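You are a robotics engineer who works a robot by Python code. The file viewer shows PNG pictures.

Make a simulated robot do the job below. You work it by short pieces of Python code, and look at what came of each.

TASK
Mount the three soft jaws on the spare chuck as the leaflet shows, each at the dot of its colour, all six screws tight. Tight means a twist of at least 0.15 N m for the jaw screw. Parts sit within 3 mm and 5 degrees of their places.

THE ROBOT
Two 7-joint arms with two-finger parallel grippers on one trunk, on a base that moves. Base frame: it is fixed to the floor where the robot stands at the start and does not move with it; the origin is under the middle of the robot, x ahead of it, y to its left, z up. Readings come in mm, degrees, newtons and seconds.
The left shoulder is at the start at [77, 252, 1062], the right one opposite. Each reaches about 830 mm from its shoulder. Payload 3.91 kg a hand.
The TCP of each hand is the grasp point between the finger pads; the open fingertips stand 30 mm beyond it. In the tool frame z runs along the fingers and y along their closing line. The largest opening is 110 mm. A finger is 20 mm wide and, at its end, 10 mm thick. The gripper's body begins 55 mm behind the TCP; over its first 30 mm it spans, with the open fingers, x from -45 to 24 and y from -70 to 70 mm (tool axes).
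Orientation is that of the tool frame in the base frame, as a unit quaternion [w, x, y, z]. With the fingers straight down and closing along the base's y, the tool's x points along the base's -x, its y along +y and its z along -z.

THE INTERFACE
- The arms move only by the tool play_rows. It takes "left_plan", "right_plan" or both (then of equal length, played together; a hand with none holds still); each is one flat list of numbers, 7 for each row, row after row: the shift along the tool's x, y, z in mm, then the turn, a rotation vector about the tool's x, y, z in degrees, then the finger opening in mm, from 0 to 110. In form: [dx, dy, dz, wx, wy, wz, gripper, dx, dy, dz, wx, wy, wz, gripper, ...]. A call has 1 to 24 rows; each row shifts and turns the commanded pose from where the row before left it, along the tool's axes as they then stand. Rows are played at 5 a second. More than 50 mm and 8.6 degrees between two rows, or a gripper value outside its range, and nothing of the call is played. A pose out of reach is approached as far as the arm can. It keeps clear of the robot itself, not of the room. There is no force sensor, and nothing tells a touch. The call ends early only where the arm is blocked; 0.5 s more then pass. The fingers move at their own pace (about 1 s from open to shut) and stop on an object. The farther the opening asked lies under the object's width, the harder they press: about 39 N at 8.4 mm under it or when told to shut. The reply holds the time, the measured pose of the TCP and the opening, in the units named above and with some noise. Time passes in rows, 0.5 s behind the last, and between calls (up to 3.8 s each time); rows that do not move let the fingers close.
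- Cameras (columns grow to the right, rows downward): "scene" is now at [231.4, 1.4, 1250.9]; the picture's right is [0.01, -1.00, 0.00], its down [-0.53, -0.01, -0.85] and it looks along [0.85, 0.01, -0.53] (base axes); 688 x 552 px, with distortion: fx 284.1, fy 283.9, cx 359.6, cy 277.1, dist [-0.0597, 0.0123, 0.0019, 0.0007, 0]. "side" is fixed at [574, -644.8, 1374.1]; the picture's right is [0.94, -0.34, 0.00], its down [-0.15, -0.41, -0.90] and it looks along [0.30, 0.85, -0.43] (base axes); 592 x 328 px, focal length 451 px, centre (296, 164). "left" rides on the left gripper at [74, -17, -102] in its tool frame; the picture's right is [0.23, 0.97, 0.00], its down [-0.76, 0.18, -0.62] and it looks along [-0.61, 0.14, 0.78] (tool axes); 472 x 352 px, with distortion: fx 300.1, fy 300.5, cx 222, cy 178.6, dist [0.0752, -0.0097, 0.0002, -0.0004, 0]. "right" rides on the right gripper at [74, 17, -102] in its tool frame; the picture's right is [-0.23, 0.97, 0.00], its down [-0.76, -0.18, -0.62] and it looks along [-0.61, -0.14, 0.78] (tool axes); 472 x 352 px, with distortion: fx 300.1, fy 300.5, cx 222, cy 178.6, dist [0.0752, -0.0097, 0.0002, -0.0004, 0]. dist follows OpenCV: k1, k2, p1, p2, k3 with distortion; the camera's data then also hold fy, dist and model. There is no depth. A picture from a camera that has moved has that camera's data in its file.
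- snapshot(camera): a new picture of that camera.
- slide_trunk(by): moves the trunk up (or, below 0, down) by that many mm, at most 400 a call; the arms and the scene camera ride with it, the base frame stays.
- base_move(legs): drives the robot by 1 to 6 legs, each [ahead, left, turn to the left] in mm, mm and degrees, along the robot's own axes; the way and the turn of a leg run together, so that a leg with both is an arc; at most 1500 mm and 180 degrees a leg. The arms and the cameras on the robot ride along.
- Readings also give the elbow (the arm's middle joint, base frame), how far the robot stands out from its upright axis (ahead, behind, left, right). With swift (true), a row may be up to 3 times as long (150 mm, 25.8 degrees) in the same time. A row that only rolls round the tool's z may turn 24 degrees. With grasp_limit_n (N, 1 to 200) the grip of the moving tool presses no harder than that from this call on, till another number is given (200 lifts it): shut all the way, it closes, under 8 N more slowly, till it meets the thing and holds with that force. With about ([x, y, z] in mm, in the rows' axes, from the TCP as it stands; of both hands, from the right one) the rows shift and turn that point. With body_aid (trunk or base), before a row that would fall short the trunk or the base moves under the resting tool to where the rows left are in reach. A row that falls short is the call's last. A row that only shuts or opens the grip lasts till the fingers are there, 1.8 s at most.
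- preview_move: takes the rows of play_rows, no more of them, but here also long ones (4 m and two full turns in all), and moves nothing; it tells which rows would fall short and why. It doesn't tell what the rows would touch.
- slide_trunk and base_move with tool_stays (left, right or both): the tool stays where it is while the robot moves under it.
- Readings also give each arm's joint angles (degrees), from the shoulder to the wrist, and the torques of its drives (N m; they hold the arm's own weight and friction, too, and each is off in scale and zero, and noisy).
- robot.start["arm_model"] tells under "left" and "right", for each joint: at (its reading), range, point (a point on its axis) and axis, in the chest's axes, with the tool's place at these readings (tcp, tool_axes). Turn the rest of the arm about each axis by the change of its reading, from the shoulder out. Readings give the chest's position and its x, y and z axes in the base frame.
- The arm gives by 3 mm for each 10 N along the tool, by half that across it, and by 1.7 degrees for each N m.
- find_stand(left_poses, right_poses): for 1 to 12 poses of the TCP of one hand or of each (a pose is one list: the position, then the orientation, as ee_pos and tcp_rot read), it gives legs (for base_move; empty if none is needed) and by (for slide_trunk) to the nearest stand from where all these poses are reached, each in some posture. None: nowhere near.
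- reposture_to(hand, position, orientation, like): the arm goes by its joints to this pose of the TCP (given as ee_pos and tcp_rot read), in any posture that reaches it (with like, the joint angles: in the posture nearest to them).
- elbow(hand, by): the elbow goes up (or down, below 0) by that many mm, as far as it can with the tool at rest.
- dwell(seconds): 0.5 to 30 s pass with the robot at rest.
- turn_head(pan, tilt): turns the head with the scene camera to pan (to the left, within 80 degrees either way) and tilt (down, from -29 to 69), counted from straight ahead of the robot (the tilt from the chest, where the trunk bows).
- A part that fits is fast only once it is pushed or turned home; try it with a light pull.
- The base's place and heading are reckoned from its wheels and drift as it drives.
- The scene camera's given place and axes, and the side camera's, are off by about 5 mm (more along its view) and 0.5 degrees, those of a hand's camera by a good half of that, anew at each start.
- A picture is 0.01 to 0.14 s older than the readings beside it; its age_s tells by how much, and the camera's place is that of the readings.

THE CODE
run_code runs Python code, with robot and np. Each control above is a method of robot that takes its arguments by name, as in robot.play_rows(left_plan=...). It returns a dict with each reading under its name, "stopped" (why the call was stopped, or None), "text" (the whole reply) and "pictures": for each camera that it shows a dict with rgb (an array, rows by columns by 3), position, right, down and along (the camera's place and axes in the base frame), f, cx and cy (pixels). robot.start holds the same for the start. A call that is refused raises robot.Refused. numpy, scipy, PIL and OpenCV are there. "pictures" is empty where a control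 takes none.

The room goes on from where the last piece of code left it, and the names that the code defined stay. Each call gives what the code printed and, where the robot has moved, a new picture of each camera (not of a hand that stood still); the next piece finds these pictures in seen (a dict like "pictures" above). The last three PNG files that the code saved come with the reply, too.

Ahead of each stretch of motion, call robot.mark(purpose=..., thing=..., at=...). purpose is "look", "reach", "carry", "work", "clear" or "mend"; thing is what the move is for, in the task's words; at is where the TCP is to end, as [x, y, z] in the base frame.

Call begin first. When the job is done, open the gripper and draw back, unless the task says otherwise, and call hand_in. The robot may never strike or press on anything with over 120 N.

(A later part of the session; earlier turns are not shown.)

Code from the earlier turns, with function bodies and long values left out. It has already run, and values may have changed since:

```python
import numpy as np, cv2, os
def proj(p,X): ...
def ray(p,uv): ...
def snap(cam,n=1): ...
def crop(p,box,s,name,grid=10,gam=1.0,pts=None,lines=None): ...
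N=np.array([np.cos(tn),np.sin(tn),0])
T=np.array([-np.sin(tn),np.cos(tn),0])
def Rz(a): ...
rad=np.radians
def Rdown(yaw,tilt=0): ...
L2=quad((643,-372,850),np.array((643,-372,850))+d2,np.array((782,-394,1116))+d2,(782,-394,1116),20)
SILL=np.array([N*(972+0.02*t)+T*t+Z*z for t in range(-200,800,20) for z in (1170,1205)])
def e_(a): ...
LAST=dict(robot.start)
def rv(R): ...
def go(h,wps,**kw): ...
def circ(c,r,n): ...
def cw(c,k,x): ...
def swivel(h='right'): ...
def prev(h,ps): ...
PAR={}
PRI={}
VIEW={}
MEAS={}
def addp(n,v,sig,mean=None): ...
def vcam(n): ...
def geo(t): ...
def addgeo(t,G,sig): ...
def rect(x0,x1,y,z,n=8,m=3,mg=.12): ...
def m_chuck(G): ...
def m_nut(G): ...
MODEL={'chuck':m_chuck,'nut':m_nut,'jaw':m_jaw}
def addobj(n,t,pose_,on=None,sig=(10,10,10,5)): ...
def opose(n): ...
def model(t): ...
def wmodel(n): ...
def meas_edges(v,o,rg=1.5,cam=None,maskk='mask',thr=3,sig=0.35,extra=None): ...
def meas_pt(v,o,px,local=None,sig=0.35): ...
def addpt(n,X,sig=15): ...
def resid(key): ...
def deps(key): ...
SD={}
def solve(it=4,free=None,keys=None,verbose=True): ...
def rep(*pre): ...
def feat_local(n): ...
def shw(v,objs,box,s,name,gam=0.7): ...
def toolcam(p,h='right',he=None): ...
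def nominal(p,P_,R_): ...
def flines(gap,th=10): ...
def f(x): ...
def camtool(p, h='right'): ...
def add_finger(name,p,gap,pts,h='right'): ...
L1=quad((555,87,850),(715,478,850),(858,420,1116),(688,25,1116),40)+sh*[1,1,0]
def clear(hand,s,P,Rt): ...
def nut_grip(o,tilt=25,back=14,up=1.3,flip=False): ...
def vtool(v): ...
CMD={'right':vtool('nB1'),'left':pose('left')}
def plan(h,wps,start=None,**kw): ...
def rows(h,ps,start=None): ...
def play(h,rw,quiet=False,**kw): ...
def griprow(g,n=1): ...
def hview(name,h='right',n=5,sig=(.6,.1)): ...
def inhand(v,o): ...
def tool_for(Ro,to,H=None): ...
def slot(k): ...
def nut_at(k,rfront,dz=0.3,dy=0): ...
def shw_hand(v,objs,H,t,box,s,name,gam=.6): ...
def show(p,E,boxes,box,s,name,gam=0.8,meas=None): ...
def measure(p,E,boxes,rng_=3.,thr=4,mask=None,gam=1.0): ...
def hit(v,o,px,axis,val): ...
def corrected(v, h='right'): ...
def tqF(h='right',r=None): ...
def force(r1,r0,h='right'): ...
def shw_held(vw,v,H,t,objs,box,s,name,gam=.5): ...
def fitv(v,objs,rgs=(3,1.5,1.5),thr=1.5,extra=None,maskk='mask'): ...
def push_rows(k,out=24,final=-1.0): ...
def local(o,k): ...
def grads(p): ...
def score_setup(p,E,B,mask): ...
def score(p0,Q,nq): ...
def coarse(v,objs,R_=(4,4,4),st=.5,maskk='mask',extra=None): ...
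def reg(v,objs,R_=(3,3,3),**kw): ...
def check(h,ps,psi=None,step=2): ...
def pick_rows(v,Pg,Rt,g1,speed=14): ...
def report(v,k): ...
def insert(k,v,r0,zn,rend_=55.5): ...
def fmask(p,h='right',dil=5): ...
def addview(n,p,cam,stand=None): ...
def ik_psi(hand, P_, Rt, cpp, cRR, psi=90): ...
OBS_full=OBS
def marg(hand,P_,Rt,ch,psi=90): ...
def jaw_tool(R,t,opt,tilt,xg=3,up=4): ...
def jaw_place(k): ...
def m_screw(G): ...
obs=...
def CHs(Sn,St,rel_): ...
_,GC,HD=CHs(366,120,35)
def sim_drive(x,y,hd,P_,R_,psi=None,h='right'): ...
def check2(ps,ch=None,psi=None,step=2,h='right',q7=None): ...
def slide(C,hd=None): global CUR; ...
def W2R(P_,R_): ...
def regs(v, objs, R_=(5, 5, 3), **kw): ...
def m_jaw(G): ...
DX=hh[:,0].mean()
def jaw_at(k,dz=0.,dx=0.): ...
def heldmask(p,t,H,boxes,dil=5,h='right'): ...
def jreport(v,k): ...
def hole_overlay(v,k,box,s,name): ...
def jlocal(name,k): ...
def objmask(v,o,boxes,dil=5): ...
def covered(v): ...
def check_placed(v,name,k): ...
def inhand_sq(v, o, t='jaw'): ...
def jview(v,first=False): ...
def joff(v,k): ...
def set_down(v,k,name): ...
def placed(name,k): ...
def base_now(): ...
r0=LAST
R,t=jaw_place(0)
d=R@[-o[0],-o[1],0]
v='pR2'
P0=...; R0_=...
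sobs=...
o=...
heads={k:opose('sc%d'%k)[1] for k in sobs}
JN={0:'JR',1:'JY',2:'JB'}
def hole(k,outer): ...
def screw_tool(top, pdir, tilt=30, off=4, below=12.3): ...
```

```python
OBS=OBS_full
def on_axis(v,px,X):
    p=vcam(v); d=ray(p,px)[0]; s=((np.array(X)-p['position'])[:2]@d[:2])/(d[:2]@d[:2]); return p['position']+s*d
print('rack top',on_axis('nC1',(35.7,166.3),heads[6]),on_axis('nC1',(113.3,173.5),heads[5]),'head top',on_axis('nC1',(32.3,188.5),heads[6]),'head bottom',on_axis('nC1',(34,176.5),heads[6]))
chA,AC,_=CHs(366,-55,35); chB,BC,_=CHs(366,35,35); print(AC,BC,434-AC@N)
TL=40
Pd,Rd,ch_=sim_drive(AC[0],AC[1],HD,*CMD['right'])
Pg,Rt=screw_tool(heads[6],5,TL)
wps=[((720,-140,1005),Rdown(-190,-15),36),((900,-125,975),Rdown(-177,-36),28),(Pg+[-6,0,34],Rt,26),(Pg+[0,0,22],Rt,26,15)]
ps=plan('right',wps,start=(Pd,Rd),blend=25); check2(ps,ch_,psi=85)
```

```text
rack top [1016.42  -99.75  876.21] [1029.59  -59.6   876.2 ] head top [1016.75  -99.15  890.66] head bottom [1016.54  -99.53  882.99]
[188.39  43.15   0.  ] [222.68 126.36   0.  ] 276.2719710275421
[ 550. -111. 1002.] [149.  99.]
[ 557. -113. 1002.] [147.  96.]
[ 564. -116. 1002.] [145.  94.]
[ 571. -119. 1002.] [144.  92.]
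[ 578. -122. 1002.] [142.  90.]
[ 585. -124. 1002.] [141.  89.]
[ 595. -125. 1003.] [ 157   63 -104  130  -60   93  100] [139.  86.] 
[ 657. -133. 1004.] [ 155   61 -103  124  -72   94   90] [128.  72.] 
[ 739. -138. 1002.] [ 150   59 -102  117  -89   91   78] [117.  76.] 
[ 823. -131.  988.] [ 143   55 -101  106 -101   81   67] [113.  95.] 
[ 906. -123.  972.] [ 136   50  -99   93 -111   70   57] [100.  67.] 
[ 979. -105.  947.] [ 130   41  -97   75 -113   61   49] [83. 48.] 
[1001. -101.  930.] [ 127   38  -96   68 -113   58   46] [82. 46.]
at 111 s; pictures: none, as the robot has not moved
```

```python
robot.mark(purpose='reach',thing='jaw screw for the yellow jaw, inner hole',at=[float(x) for x in Pg])
slide(AC)
wps=[((720,-140,1005),Rdown(-190,-15),36),((900,-125,975),Rdown(-177,-36),30),(*W2R(Pg+[-6,0,34],Rt),28),(*W2R(Pg+[0,0,22],Rt),28,15)]
go('right',wps,blend=25)
v='s6a'; p=hview(v); shw(v,['sc6','sc5','sc4'],(60,60,400,260),3.4,'a.png',.5)
```

```text
[193.1, 42.6, 12.9] None head pan, tilt: [-29.9, 40.1]
t=112.3 right P=[ 588.2 -125.  1001.2] z=[-0.13  0.06 -0.99] x=[ 0.91 -0.38 -0.14] gap=49.6 q=[149.7, 64.0, -95.2, 130.8, -60.0, 95.0, 104.1] tq=[10.93, -3.92, 7.05, -3.15, 0.14, -0.08, -0.09] elbow=[535.3, -427.6, 1140.9] chest=[247.5, 55.1, 1074.4] stopped=None
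t=115.5 right P=[1002.6  -99.7  930.2] z=[ 0.64  0.06 -0.76] x=[0.76 0.07 0.64] gap=28.9 q=[128.7, 37.5, -100.2, 67.8, -111.3, 56.1, 47.3] tq=[21.9, -0.25, 7.99, -0.95, -0.48, -0.56, 0.02] elbow=[635.2, -298.4, 1091.5] chest=[246.7, 55.1, 1075.5] stopped=None
   cmd [1003.79  -99.62  929.58] read-cmd [-1.19 -0.08  0.62] [-0.13 -0.18 -0.12]
s6a cam-cmd [-0.37 -1.37  1.12] [-0.24 -0.24 -0.16] read-cmd [-1.19 -0.08  0.62]
at 116 s; pictures: scene, right, left, side, a.png
```

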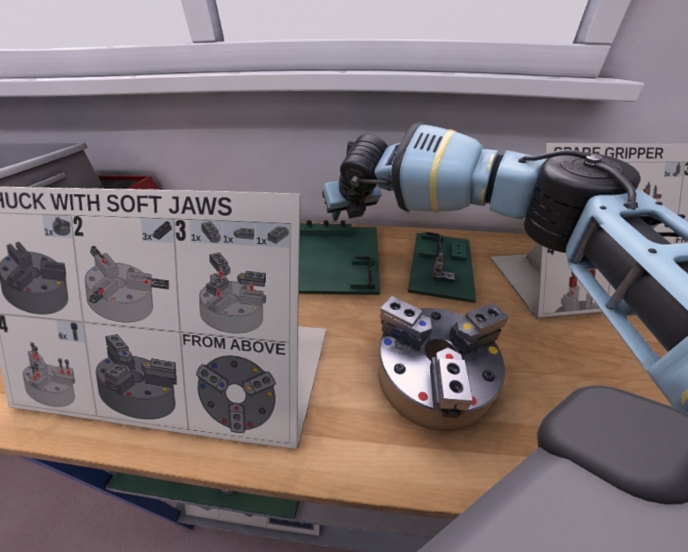

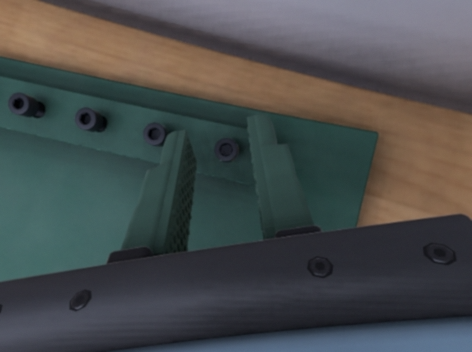

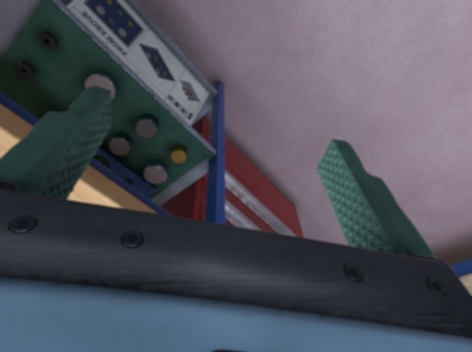

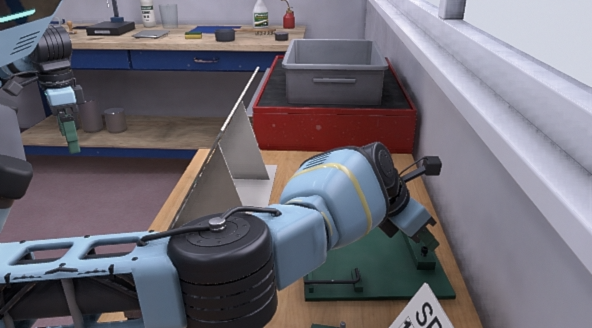

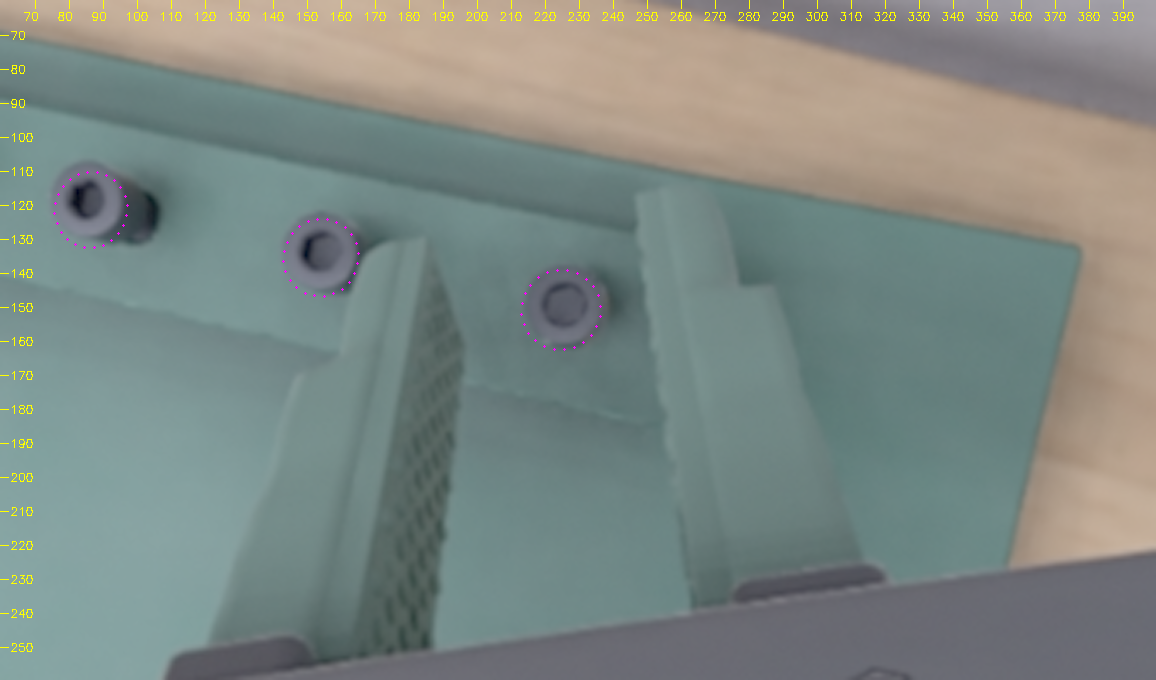

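```python
import inspect
crop(VIEW['s6a'],(0,0,472,352),2,'a.png',grid=20)
crop(VIEW['s6a'],(190,115,270,215),9,'b.png',gam=.7)
print(geo('screw'), geo('fing'), geo('jaw'))
```

```text
{'hr': np.float64(6.5)} {'w': np.float64(9.725101660325299), 'go': np.float64(0.8842243536440918), 'zt': np.float64(29.85568174685077)} {'xr': np.float64(25.969449674546997), 'xf': np.float64(23.468965039948397), 'w': np.float64(15.079945361759503), 'H': np.float64(22.89982646450106), 'hs': np.float64(10.94255337602362), 'cr': np.float64(7.170795487689128), 'xd': np.float64(31.80251341327379), 'hn': np.float64(15.279632006323622), 'dr': np.float64(4.803147950359762), 'xs': np.float64(36.856558899940616), 'xn': np.float64(45.907976061199)}
at 116 s; pictures: a.png, b.png
```

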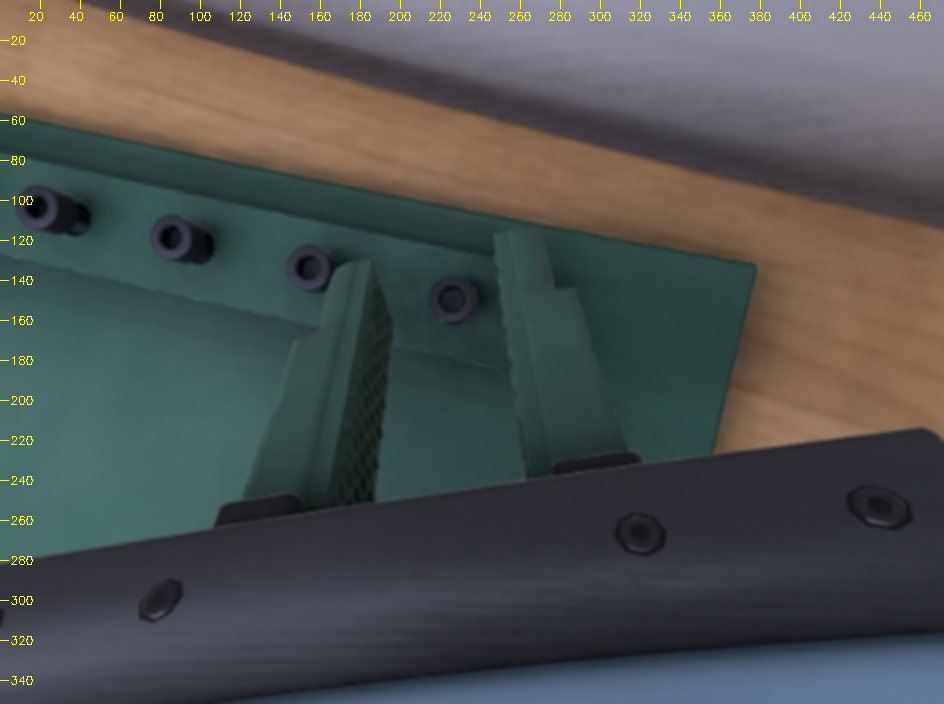

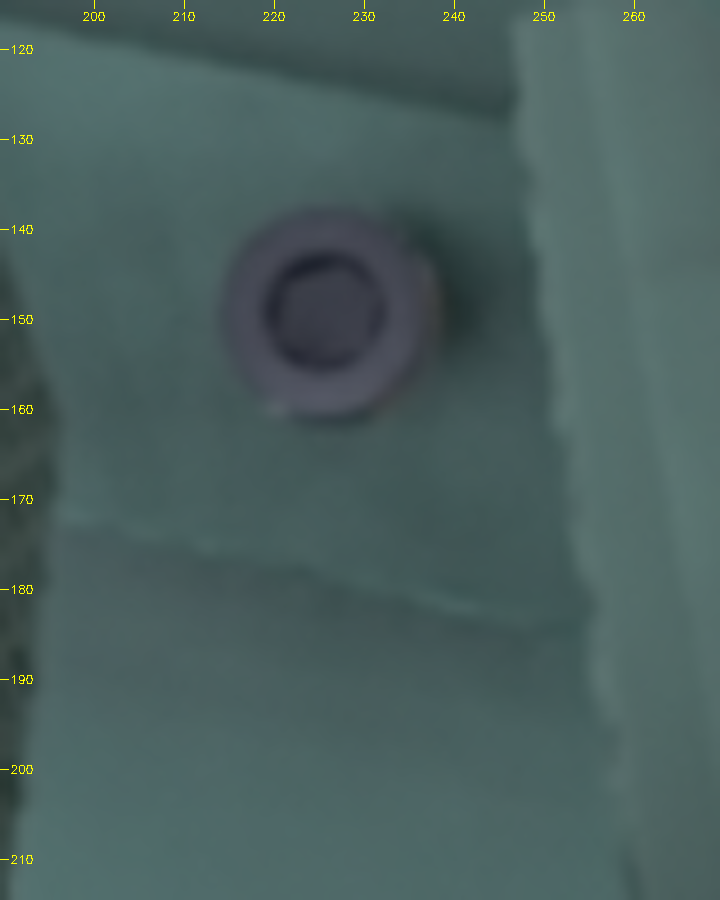

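```python
v='s6a'
print(VIEW[v]['stand'], PAR['s6'], PRI['s6'])
for o in ['sc3','sc4','sc5','sc6']:
    print(o, PAR['o_'+o], SD.get('o_'+o), proj(vcam(v),opose(o)[1]))
print([k for k in MEAS if k[1].startswith('sc')])
regs(v,['sc6','sc5','sc4','sc3'],R_=(3,3,3))
shw(v,['sc6','sc5','sc4','sc3'],(0,80,260,180),4,'a.png')
for o in ['sc3','sc4','sc5','sc6']:
    print(o, proj(vcam(v),opose(o)[1]))
```

```text
s6 [-2.12  1.83 -0.19] (array([-2.12,  1.83, -0.19]), array([2.5 , 2.5 , 0.25]))
sc3 [1055.51   19.9     0.      0.  ] [0.54 0.47 0.03 0.  ] [[ 20.15 105.35]]
sc4 [1041.96  -19.78   -0.      0.  ] [1.23 0.71 0.03 0.  ] [[ 86.26 121.24]]
sc5 [1029.62  -59.46   -0.      0.  ] [0.92 0.5  0.03 0.  ] [[153.89 135.31]]
sc6 [1016.75  -99.14    0.      0.  ] [0.82 0.54 0.03 0.  ] [[224.49 150.72]]
[('jB1', 'sc1', '(0, 0, 0)'), ('D0', 'sc1', '(0, 0, 0)'), ('jB1', 'sc2', '(0, 0, 0)'), ('jB2', 'sc2', '(0, 0, 0)'), ('D0', 'sc2', '(0, 0, 0)'), ('jB1', 'sc3', '(0, 0, 0)'), ('nC1', 'sc3', '(0, 0, 0)'), ('D0', 'sc3', '(0, 0, 0)'), ('m1', 'sc4', '(0, 0, 0)'), ('D0', 'sc4', '(0, 0, 0)'), ('m1', 'sc5', '(0, 0, 0)'), ('nC1', 'sc5', '(0, 0, 0)'), ('D0', 'sc5', '(0, 0, 0)'), ('m1', 'sc6', '(0, 0, 0)'), ('nC1', 'sc6', '(0, 0, 0)'), ('D0', 'sc6', '(0, 0, 0)')]
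s6a coarse (array([-0.5,  1. ,  2.5]), 1.8, 87) drift [-2.96  1.94 -0.15] vis-cmd [-3.99 -0.9  -0.91] [-0.37 -0.19 -0.3 ]
sc3 [[ 18.15 102.71]]
sc4 [[ 85.06 118.85]]
sc5 [[153.42 133.11]]
sc6 [[224.71 148.7 ]]
at 116 s; pictures: a.png
```

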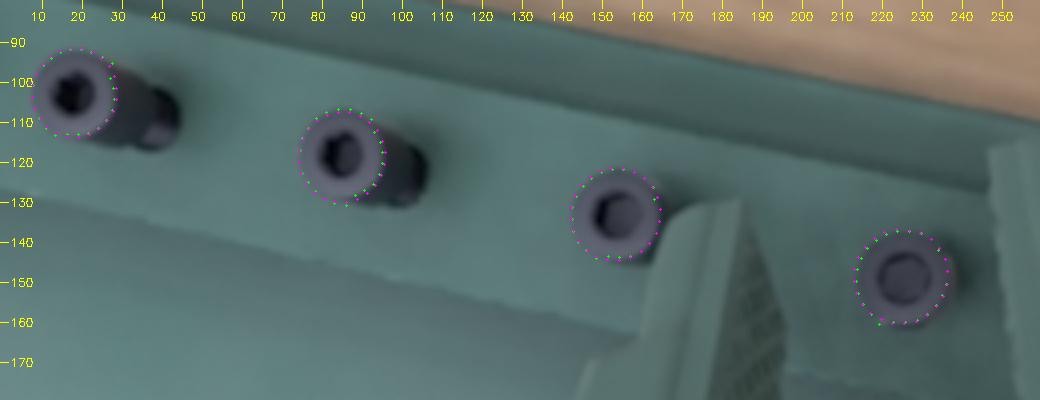

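```python
def headfit(p,c0,r0=11.5):
    # centre of the purple head top from the chroma image
    im=p['f32']; ch=(im[...,0]+im[...,2])/2-im[...,1]
    from scipy.ndimage import map_coordinates, gaussian_filter
    ch=gaussian_filter(ch,.7); c=np.array(c0,float); out=[]
    for a in np.arange(0,360,10):
        d=np.array([np.cos(rad(a)),np.sin(rad(a))]); rr=np.arange(r0-3,r0+3,.1); q=c+rr[:,None]*d
        s=map_coordinates(ch,[q[:,1],q[:,0]],order=1); g=-np.gradient(s); out.append((a,rr[g.argmax()],g.max()))
    return np.array(out)
for o,px in {'sc6':(225.8,149.3),'sc5':(154.5,133.5),'sc4':(85.8,118.5),'sc3':(18.2,103)}.items():
    a=headfit(VIEW[v],px); print(o,np.round(a[::3,1],1))
    MEAS.pop((v,o),None); meas_pt(v,o,px,'(0, 0, 0)',0.5)
solve(3,free=['v_'+v,'s6','o_sc3','o_sc4','o_sc5','o_sc6'])
print(PAR['s6'],vtool(v)[0]-VIEW[v]['cmd'][0],rv(vtool(v)[1]@VIEW[v]['cmd'][1].T),SD['v_'+v])
for o in ['sc3','sc4','sc5','sc6']:
    print(o,opose(o)[1], proj(vcam(v),opose(o)[1]))
Pg,Rt=screw_tool(opose('sc6')[1],5,40); print(Pg,corrected(v)(Pg,Rt)[0],CMD['right'][0])
```

```text
sc6 [11.3 11.9 11.3 12.1 11.7 11.5 11.6 11.5 12.  11.5 10.9 11.8]
sc5 [11.4 11.1 11.1 11.2 11.1 11.1 12.4 11.1 11.1 11.2 11.1 11.1]
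sc4 [ 9.4  9.6 11.1 10.6 11.1 11.4 11.3 11.4 11.7 10.7 11.1 13.1]
sc3 [ 9.9 10.1 14.  11.1 10.5 10.7 11.1 10.5 10.5 10.7 10.5 13.5]
median px 0.257 last step 0.013
[-2.83  2.05 -0.16] [-3.86 -0.82 -0.25] [-0.31 -0.21 -0.31] [0.59 0.58 0.5  0.1  0.1  0.1 ]
sc3 [1055.72   20.31  890.47] [[ 18.79 103.08]]
sc4 [1042.46  -19.69  890.47] [[ 85.84 118.55]]
sc5 [1029.65  -59.61  890.47] [[154.34 133.49]]
sc6 [1016.67  -99.33  890.47] [[225.46 149.19]]
[1001.11 -100.7   907.58] [1004.97  -99.88  907.83] [1003.79  -99.62  929.58]
at 116 s; pictures: none, as the robot has not moved
```

```python
robot.mark(purpose='reach',thing='jaw screw for the yellow jaw (inner hole)',at=[float(x) for x in corrected(v)(Pg,Rt)[0]])
r=play('right',pick_rows(v,Pg,Rt,24))
p=hview('s6b')
crop(p,(150,90,310,230),6,'a.png',gam=.7)
```

```text
t=117.2 right P=[1004.5 -100.8  908.8] z=[ 0.64  0.06 -0.77] x=[0.76 0.07 0.64] gap=12.1 q=[126.5, 37.2, -100.2, 66.9, -112.1, 54.1, 47.7] tq=[21.4, -0.12, 8.19, -0.9, -0.43, -0.53, 0.0] elbow=[637.9, -293.1, 1077.8] chest=[246.8, 55.1, 1075.5] stopped=None
   cmd [1004.97  -99.88  907.83] read-cmd [-0.47 -0.92  0.97] [-0.09 -0.11 -0.23]
s6b cam-cmd [ 1.2  -1.46  0.48] [-0.08 -0.19 -0.27] read-cmd [-0.47 -0.92  0.97]
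at 117 s; pictures: scene, right, side, a.png
```

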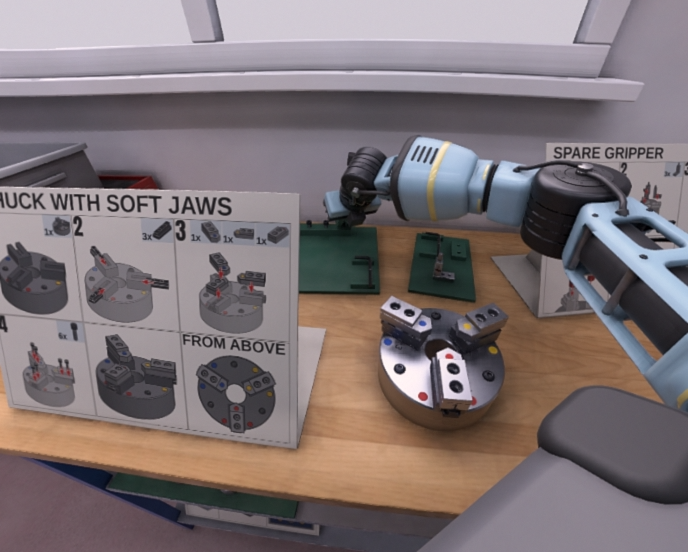

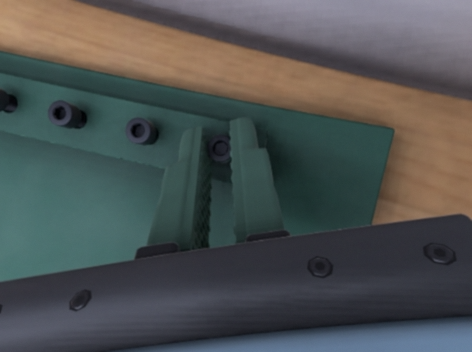

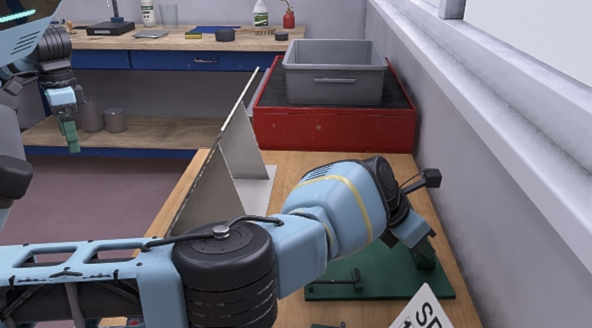

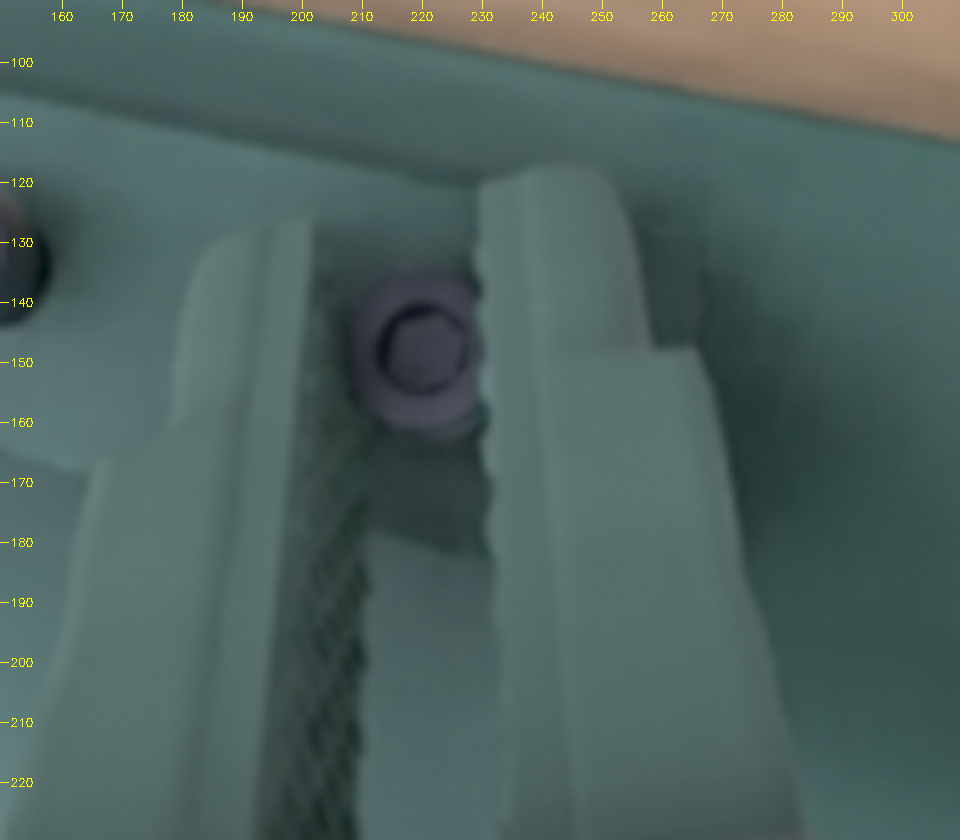

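```python
p=VIEW['s6b']; tc=toolcam(p)
Pg,Rt=screw_tool(opose('sc6')[1],5,40)
top_t=Rt.T@(opose('sc6')[1]-Pg); up_t=Rt.T@[0,0,1]
print('expected',top_t,up_t,proj(tc,top_t))
def head_in_hand(p,px,top_t,up_t):
    tc=toolcam(p); d=ray(tc,px)[0]; s=((top_t-tc['position'])@up_t)/(d@up_t); return tc['position']+d*s
print(head_in_hand(p,(220.7,147.8),top_t,up_t))
print([hole(k,o) for k in range(3) for o in (0,1)])
print(swivel())
```

```text
expected [ 0.97  0.   23.15] [ 0.64  0.   -0.77] [[219.81 146.15]]
[ 0.31  0.29 22.6 ]
[array([ 549.12, -111.12,  949.02]), array([ 528.85, -102.57,  949.02]), array([ 606.43, -187.99,  948.97]), array([ 609.07, -209.83,  948.97]), array([643.16, -99.17, 948.97]), array([660.84, -86.08, 948.97])]
82.5
at 117 s; pictures: none, as the robot has not moved
```

```python
HT=head_in_hand(p,(220.7,147.8),top_t,up_t); HU=up_t.copy()
def screw_put(k,outer,pdir,h,HT_=None,tilt=40):
    # tool pose that has the held screw's head top h above the jaw's top, on the hole's axis
    R_=Rdown(pdir+180,-tilt); return hole(k,outer)+[0,0,h]-R_@(HT if HT_ is None else HT_),R_
P0,R0c=CMD['right']
Ph,Rh=W2R(*screw_put(1,0,150,42))
wps=[(P0+[0,0,36],R0c,None,22),(P0+[-25,-10,90],Rz(rad(10))@R0c,None),(Ph+[50,5,40],Rz(rad(-15))@Rh,None),(Ph,Rh,None,25)]
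ps=plan('right',wps,blend=14); print(len(ps)); check2(ps); prev('right',ps)
print(np.array([q[0]-P0 for q in ps[:6]]))
```

```text
22
[1004. -100.  940.] [ 129   38 -100   67 -109   57   45] [86. 42.] 
[ 976. -111.  997.] [ 138   44 -102   75  -98   56   32] [80.  6.] 
[ 935. -122. 1005.] [ 142   52 -106   83  -86   53   12] [76. 25.] 
[ 893. -133. 1012.] [ 147   58 -110   88  -70   53  -10] [56. 50.] 
[ 852. -144. 1019.] [ 152   62 -114   90  -56   57  -32] [46. 70.] 
[ 811. -155. 1026.] [ 157   65 -119   91  -46   66  -51] [40. 65.] 
[ 769. -166. 1032.] [ 161   66 -122   92  -39   75  -66] [40. 58.] 
[ 728. -177. 1039.] [ 164   67 -124   94  -35   85  -78] [46. 60.] 
[ 687. -188. 1046.] [ 167   67 -126   97  -33   94  -89] [59. 70.] 
[ 646. -194. 1027.] [ 167   69 -127  104  -35   98  -97] [69. 78.] 
[ 623. -196. 1008.] [ 166   71 -128  109  -37   99 -100] [75. 86.] 
22 rows: every row is in reach
[[  0.    -0.    10.92]
 [ -0.88  -0.35  32.38]
 [-10.28  -4.11  58.21]
 [-28.83 -10.94  89.46]
 [-49.5  -16.5   94.  ]
 [-70.18 -21.99  97.39]]
at 117 s; pictures: scene, side
```

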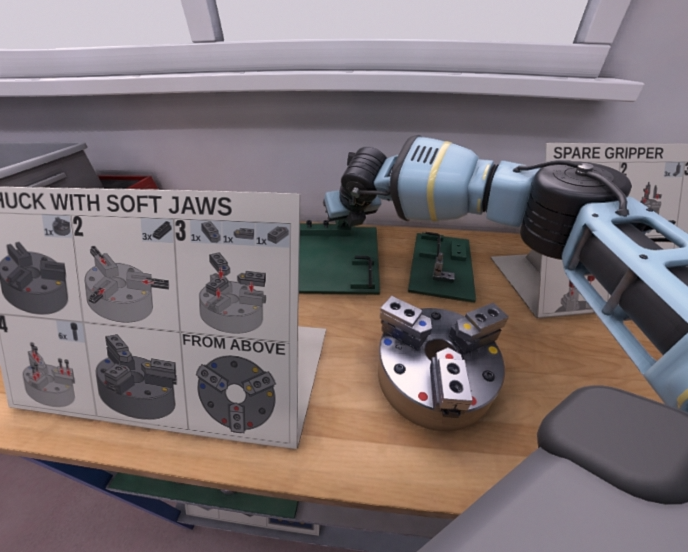

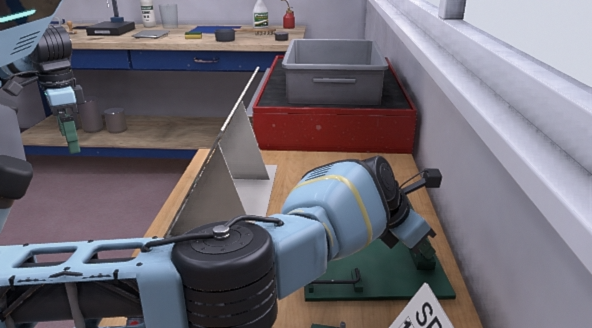

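```python
def carry_path(Ph,Rh):
    P0,R0c=CMD['right']
    return [(P0+[0,0,35],R0c,None,20),(P0+[-60,-5,62],Rz(rad(14))@R0c,None),(Ph+[70,10,32],Rz(rad(-22))@Rh,None),(Ph+[0,0,8],Rh,None),(Ph,Rh,None,20)]
ps=plan('right',carry_path(Ph,Rh),blend=10); print(len(ps)); check2(ps,step=1)
print(np.array([q[0]-P0 for q in ps[:6]]))
```

```text
22
[1005. -100.  919.] [ 127   37  -99   67 -111   55   47] [82. 42.] 
[1004. -100.  938.] [ 129   37 -100   67 -110   56   46] [86. 42.] 
[ 987. -101.  951.] [ 131   41 -100   73 -108   56   43] [86. 41.] 
[ 955. -104.  965.] [ 135   47 -102   82 -104   55   38] [90. 43.] 
[ 932. -109.  973.] [ 138   51 -104   88  -98   53   30] [83. 50.] 
[ 914. -115.  979.] [ 140   55 -105   90  -91   51   19] [74. 57.] 
[ 895. -121.  984.] [ 142   58 -107   92  -83   50    7] [65. 65.] 
[ 877. -127.  989.] [ 145   60 -110   94  -75   50   -6] [57. 74.] 
[ 858. -133.  994.] [ 148   62 -112   95  -67   52  -18] [52. 83.] 
[ 840. -139.  999.] [ 151   64 -114   95  -59   55  -29] [47. 81.] 
[ 821. -145. 1004.] [ 153   65 -117   95  -53   58  -40] [44. 71.] 
[ 803. -151. 1009.] [ 156   66 -119   95  -48   63  -49] [40. 63.] 
[ 784. -157. 1015.] [ 158   67 -120   94  -44   68  -57] [38. 57.] 
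[ 766. -163. 1020.] [ 160   67 -122   94  -40   73  -65] [38. 54.] 
[ 747. -169. 1025.] [ 161   67 -123   94  -38   78  -71] [40. 54.] 
[ 729. -175. 1030.] [ 163   67 -124   95  -36   84  -77] [43. 56.] 
[ 710. -181. 1035.] [ 164   67 -125   95  -35   89  -83] [48. 60.] 
[ 691. -186. 1039.] [ 165   67 -125   97  -34   93  -88] [54. 66.] 
[ 667. -190. 1031.] [ 166   68 -126  100  -34   96  -93] [61. 71.] 
[ 642. -194. 1023.] [ 167   69 -127  105  -35   98  -97] [69. 79.] 
[ 626. -196. 1016.] [ 167   70 -128  108  -36   99 -100] [75. 86.] 
[ 623. -196. 1008.] [ 166   71 -128  109  -37   99 -100] [75. 86.] 
[[  0.    -0.    10.67]
 [ -0.79  -0.07  30.  ]
 [-18.33  -1.53  43.25]
 [-49.83  -4.15  57.42]
 [-72.96  -9.19  65.61]
 [-91.42 -15.16  70.74]]
at 117 s; pictures: none, as the robot has not moved
```

```python
robot.mark(purpose='carry',thing='jaw screw into the yellow jaw (inner hole)',at=[float(x) for x in W2R(*screw_put(1,0,150,15))[0]])
r=play('right',rows('right',ps))
v='t6a'; p=hview(v)
crop(p,(120,60,330,250),5,'a.png',gam=.7)
shw(v,['JY','chuck','JR','JB'],(0,0,472,300),2,'b.png')
```

```text
t=122.1 right P=[ 621.3 -196.5 1008.6] z=[-0.56  0.32 -0.77] x=[-0.66  0.38  0.64] gap=12.1 q=[127.2, 73.8, -80.6, 108.7, -42.6, 107.3, -90.2] tq=[10.99, -1.45, 8.08, -1.27, 0.53, -0.12, -0.06] elbow=[509.7, -462.7, 1080.3] chest=[247.5, 55.7, 1076.2] stopped=None
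   cmd [ 622.57 -196.48 1008.08] read-cmd [-1.27 -0.02  0.52] [-0.02 -0.05 -0.01]
t6a cam-cmd [-0.56  0.22 -0.02] [0.1  0.1  0.02] read-cmd [-1.27 -0.02  0.52]
at 122 s; pictures: scene, right, side, a.png, b.png
```

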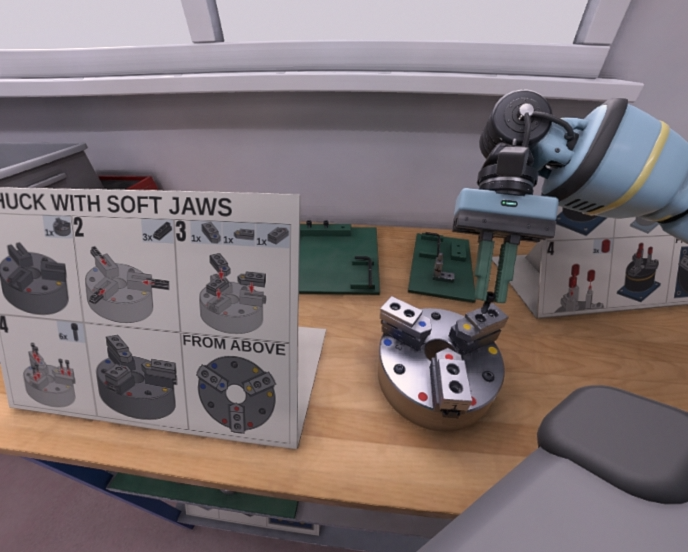

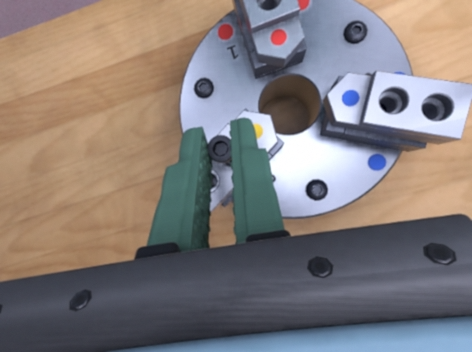

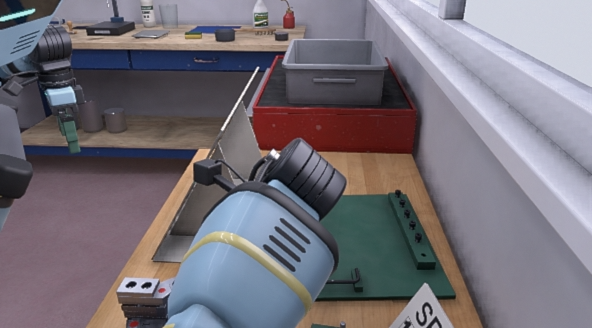

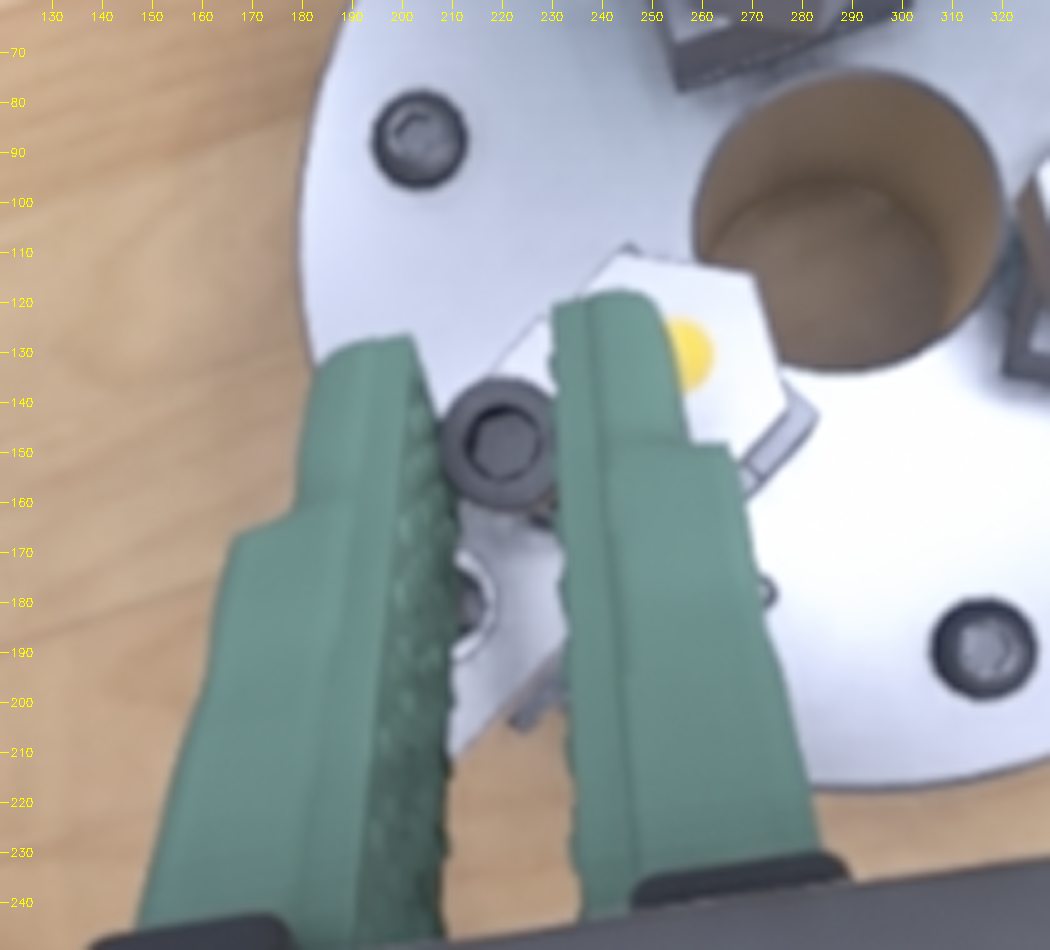

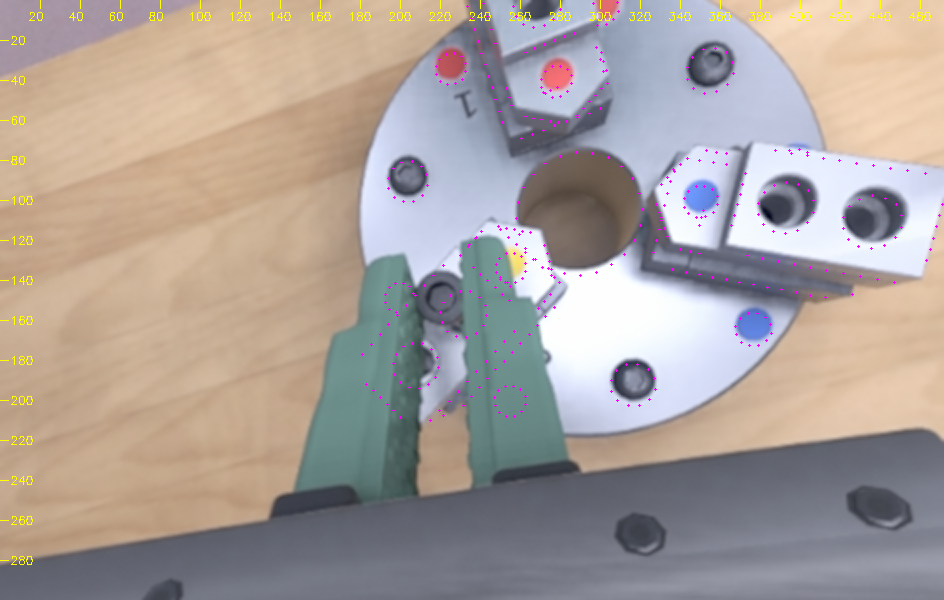

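```python
def screwmask(p,px,r_=16):
    m=np.zeros(p['rgb'].shape[:2],np.uint8); cv2.circle(m,(int(px[0]),int(px[1])),r_,1,-1); return m>0
def reg_all(v,px=(220.5,148),stand=True):
    p=VIEW[v]; p['mask']=p['mask']|screwmask(p,px)
    PAR['v_'+v][:]=PRI['v_'+v][0]; o=coarse(v,['JR','JY','JB'],(4,4,3))
    old=PRI['v_'+v][1].copy(); PRI['v_'+v][1][:3]=3; PRI['v_'+v][1][3:]=.25
    for rg in (2,1.5,1.5):
        for o_ in ['JR','JY','JB']: meas_edges(v,o_,rg,thr=1.5)
        meas_edges(v,'chuck',rg,thr=1.5,extra=covered(v)); solve(2,free=['v_'+v],verbose=False)
    PRI['v_'+v][1][:]=old
    if stand: solve(3,free=['v_'+v,p['stand']],verbose=False)
    print(v,'coarse',o,'drift',PAR[p['stand']],'vis-cmd',vtool(v)[0]-p['cmd'][0],rv(vtool(v)[1]@p['cmd'][1].T),'sd',SD['v_'+v])
    for o_ in ['JR','JY','JB','chuck']:
        r_=resid((v,o_))*.35; print(o_,len(r_),np.round(np.median(np.abs(r_)),2) if len(r_) else '',end='; ')
    print()
reg_all(v)
shw(v,['JY','JR','JB'],(170,0,472,230),3.4,'a.png')
sp=snap('scene',6); crop(sp,(460,270,520,345),12,'b.png',gam=.6)
a=headfit(VIEW[v],(220.5,148.2),13)
```

```text
t6a coarse (array([-0.5,  2. , -0.5]), 4.85, 143) drift [-2.96  0.41 -0.05] vis-cmd [-2.87 -0.3  -0.03] [ 0.07 -0.03 -0.05] sd [0.31 0.38 0.13 0.06 0.05 0.06]
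JR 42 0.32; JY 14 0.95; JB 74 0.34; chuck 96 0.17;
at 122 s; pictures: a.png, b.png
```

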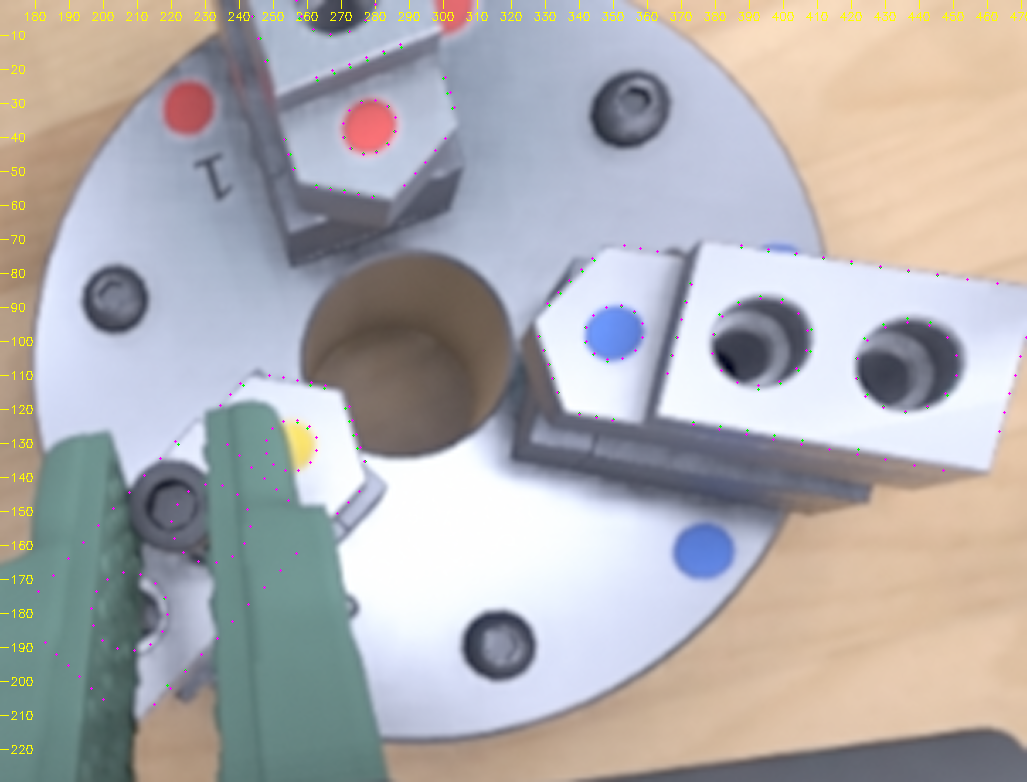

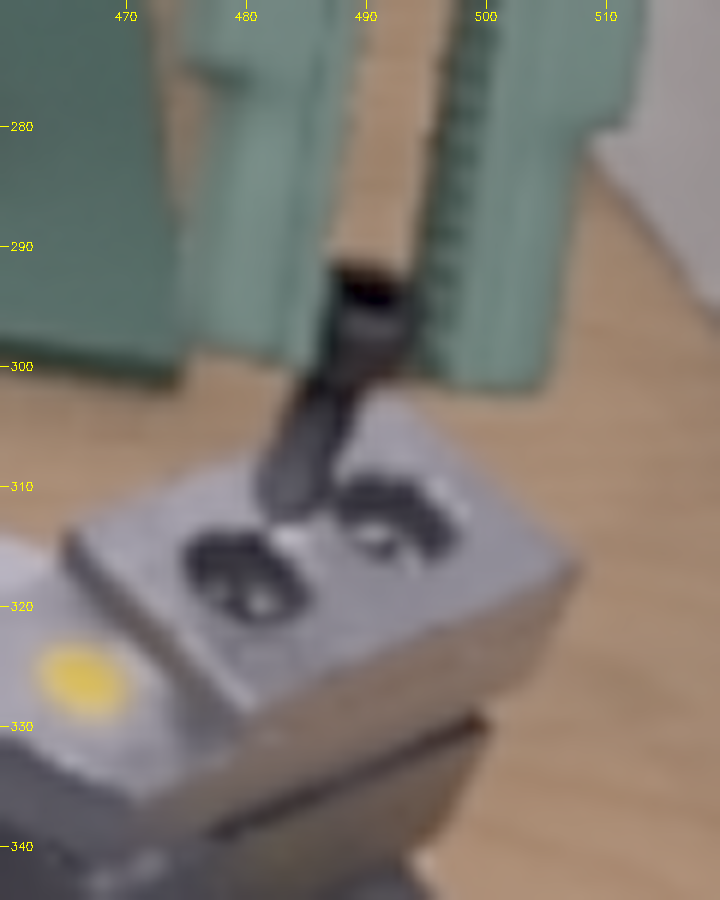

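```python
print([k for k in MEAS if k[1]=='JY'], PAR['o_JY'], jlocal('JY',1))
old=PAR['o_JY'].copy()
solve(3,free=['o_JY'],keys=[(v,'JY')]); print('this view only',PAR['o_JY'],jlocal('JY',1),SD['o_JY'])
for rg in (1.5,1.5):
    meas_edges(v,'JY',rg,thr=1.5); solve(3,free=['o_JY'],keys=[(v,'JY')])
print('this view only',PAR['o_JY'],jlocal('JY',1),SD['o_JY'])
shw(v,['JY'],(195,100,295,220),8,'a.png')
def sview(name,n=8):
    sp=snap('scene',n); addview(name,sp,'scene'); return sp
print(PRI['v_D5'],PAR['v_D5'],PAR['he_scene'])
```

```text
[('pY4', 'JY'), ('t6a', 'JY')] [ 607.71 -198.57  926.07   96.88] (array([-0.86,  0.16, -1.  ]), np.float64(-0.287212813897213))
median px 0.509 last step 0.037
this view only [ 607.75 -198.98  926.07   96.17] (array([-1.27,  0.18, -0.99]), np.float64(-0.9971687439620496)) [0.14 0.12 0.1  0.35]
median px 0.272 last step 0.028
median px 0.271 last step 0.019
this view only [ 607.56 -199.38  926.08   96.24] (array([-1.65,  0.42, -0.98]), np.float64(-0.9271765503203255)) [0.11 0.1  0.1  0.27]
(array([0., 0., 0., 0., 0., 0.]), array([0.01, 0.01, 0.01, 0.  , 0.  , 0.  ])) [0. 0. 0. 0. 0. 0.] [ 3.75  0.94  8.51  0.09  0.17 -0.01]
at 122 s; pictures: a.png
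```

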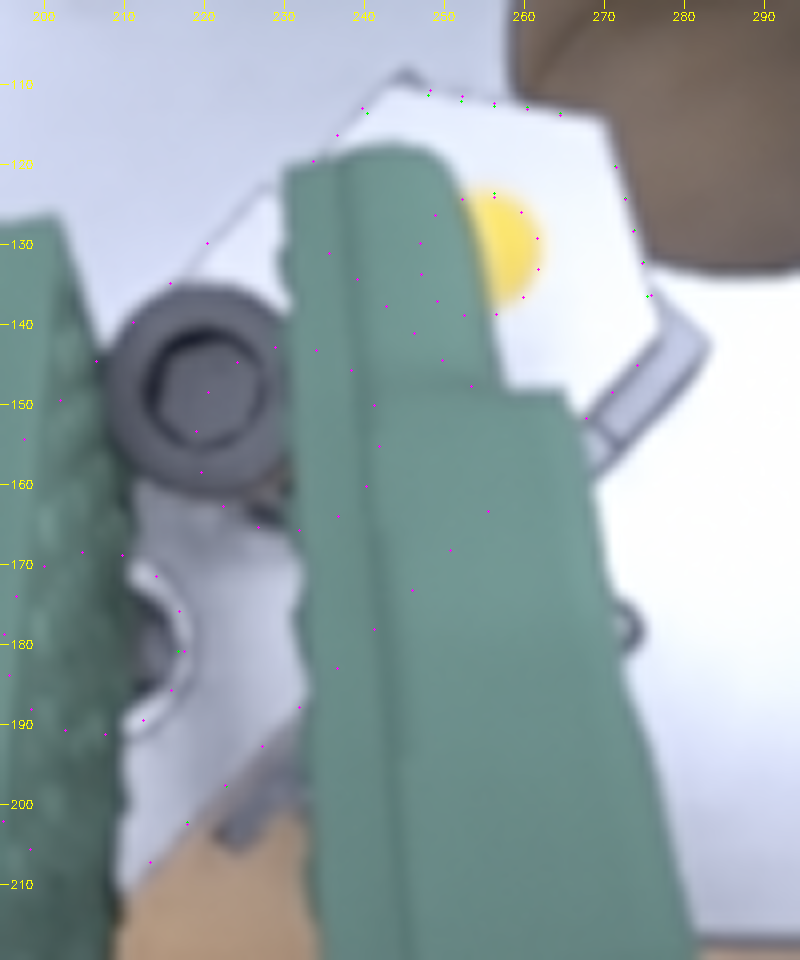

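```python
PAR['o_JY'][:]=old
for vv in ['pY4','pR1','pR2','pR4']:
    print(vv,proj(vcam(vv),[hole(1,0),hole(1,1)]))
sp=sview('T1')
PRI['v_T1'][1][:]=[4,4,4,.4,.4,.4]
o=coarse('T1',['JR','JY','JB','chuck'],(6,6,6),st=1); print(o)
for rg in (2,1.5,1.5):
    for o_ in ['JR','JY','JB']: meas_edges('T1',o_,rg,thr=1.5)
    meas_edges('T1','chuck',rg,thr=1.5,extra=covered('T1')); solve(2,free=['v_T1'],verbose=False)
print(PAR['v_T1'],SD['v_T1'])
shw('T1',['JY','JR','JB'],(370,285,520,415),7,'a.png')
shw('pR4',['JY','JR','JB'],(0,0,472,352),2,'b.png')
shw('pY4',['JY'],(120,40,340,260),4,'c.png')
```

```text
pY4 [[222.55 137.13]
 [213.94  97.94]]
pR1 [[ 348.16 -166.8 ]
 [ 463.23 -298.33]]
pR2 [[ 353.08 -168.46]
 [ 474.36 -305.9 ]]
pR4 [[ 310.05 -167.93]
 [ 385.91 -262.41]]
(array([0., 0., 0.]), 4.18, 438)
[-0.3  -0.63  0.75 -0.11  0.06  0.13] [0.48 0.61 0.32 0.09 0.07 0.05]
at 122 s; pictures: a.png, b.png, c.png
```

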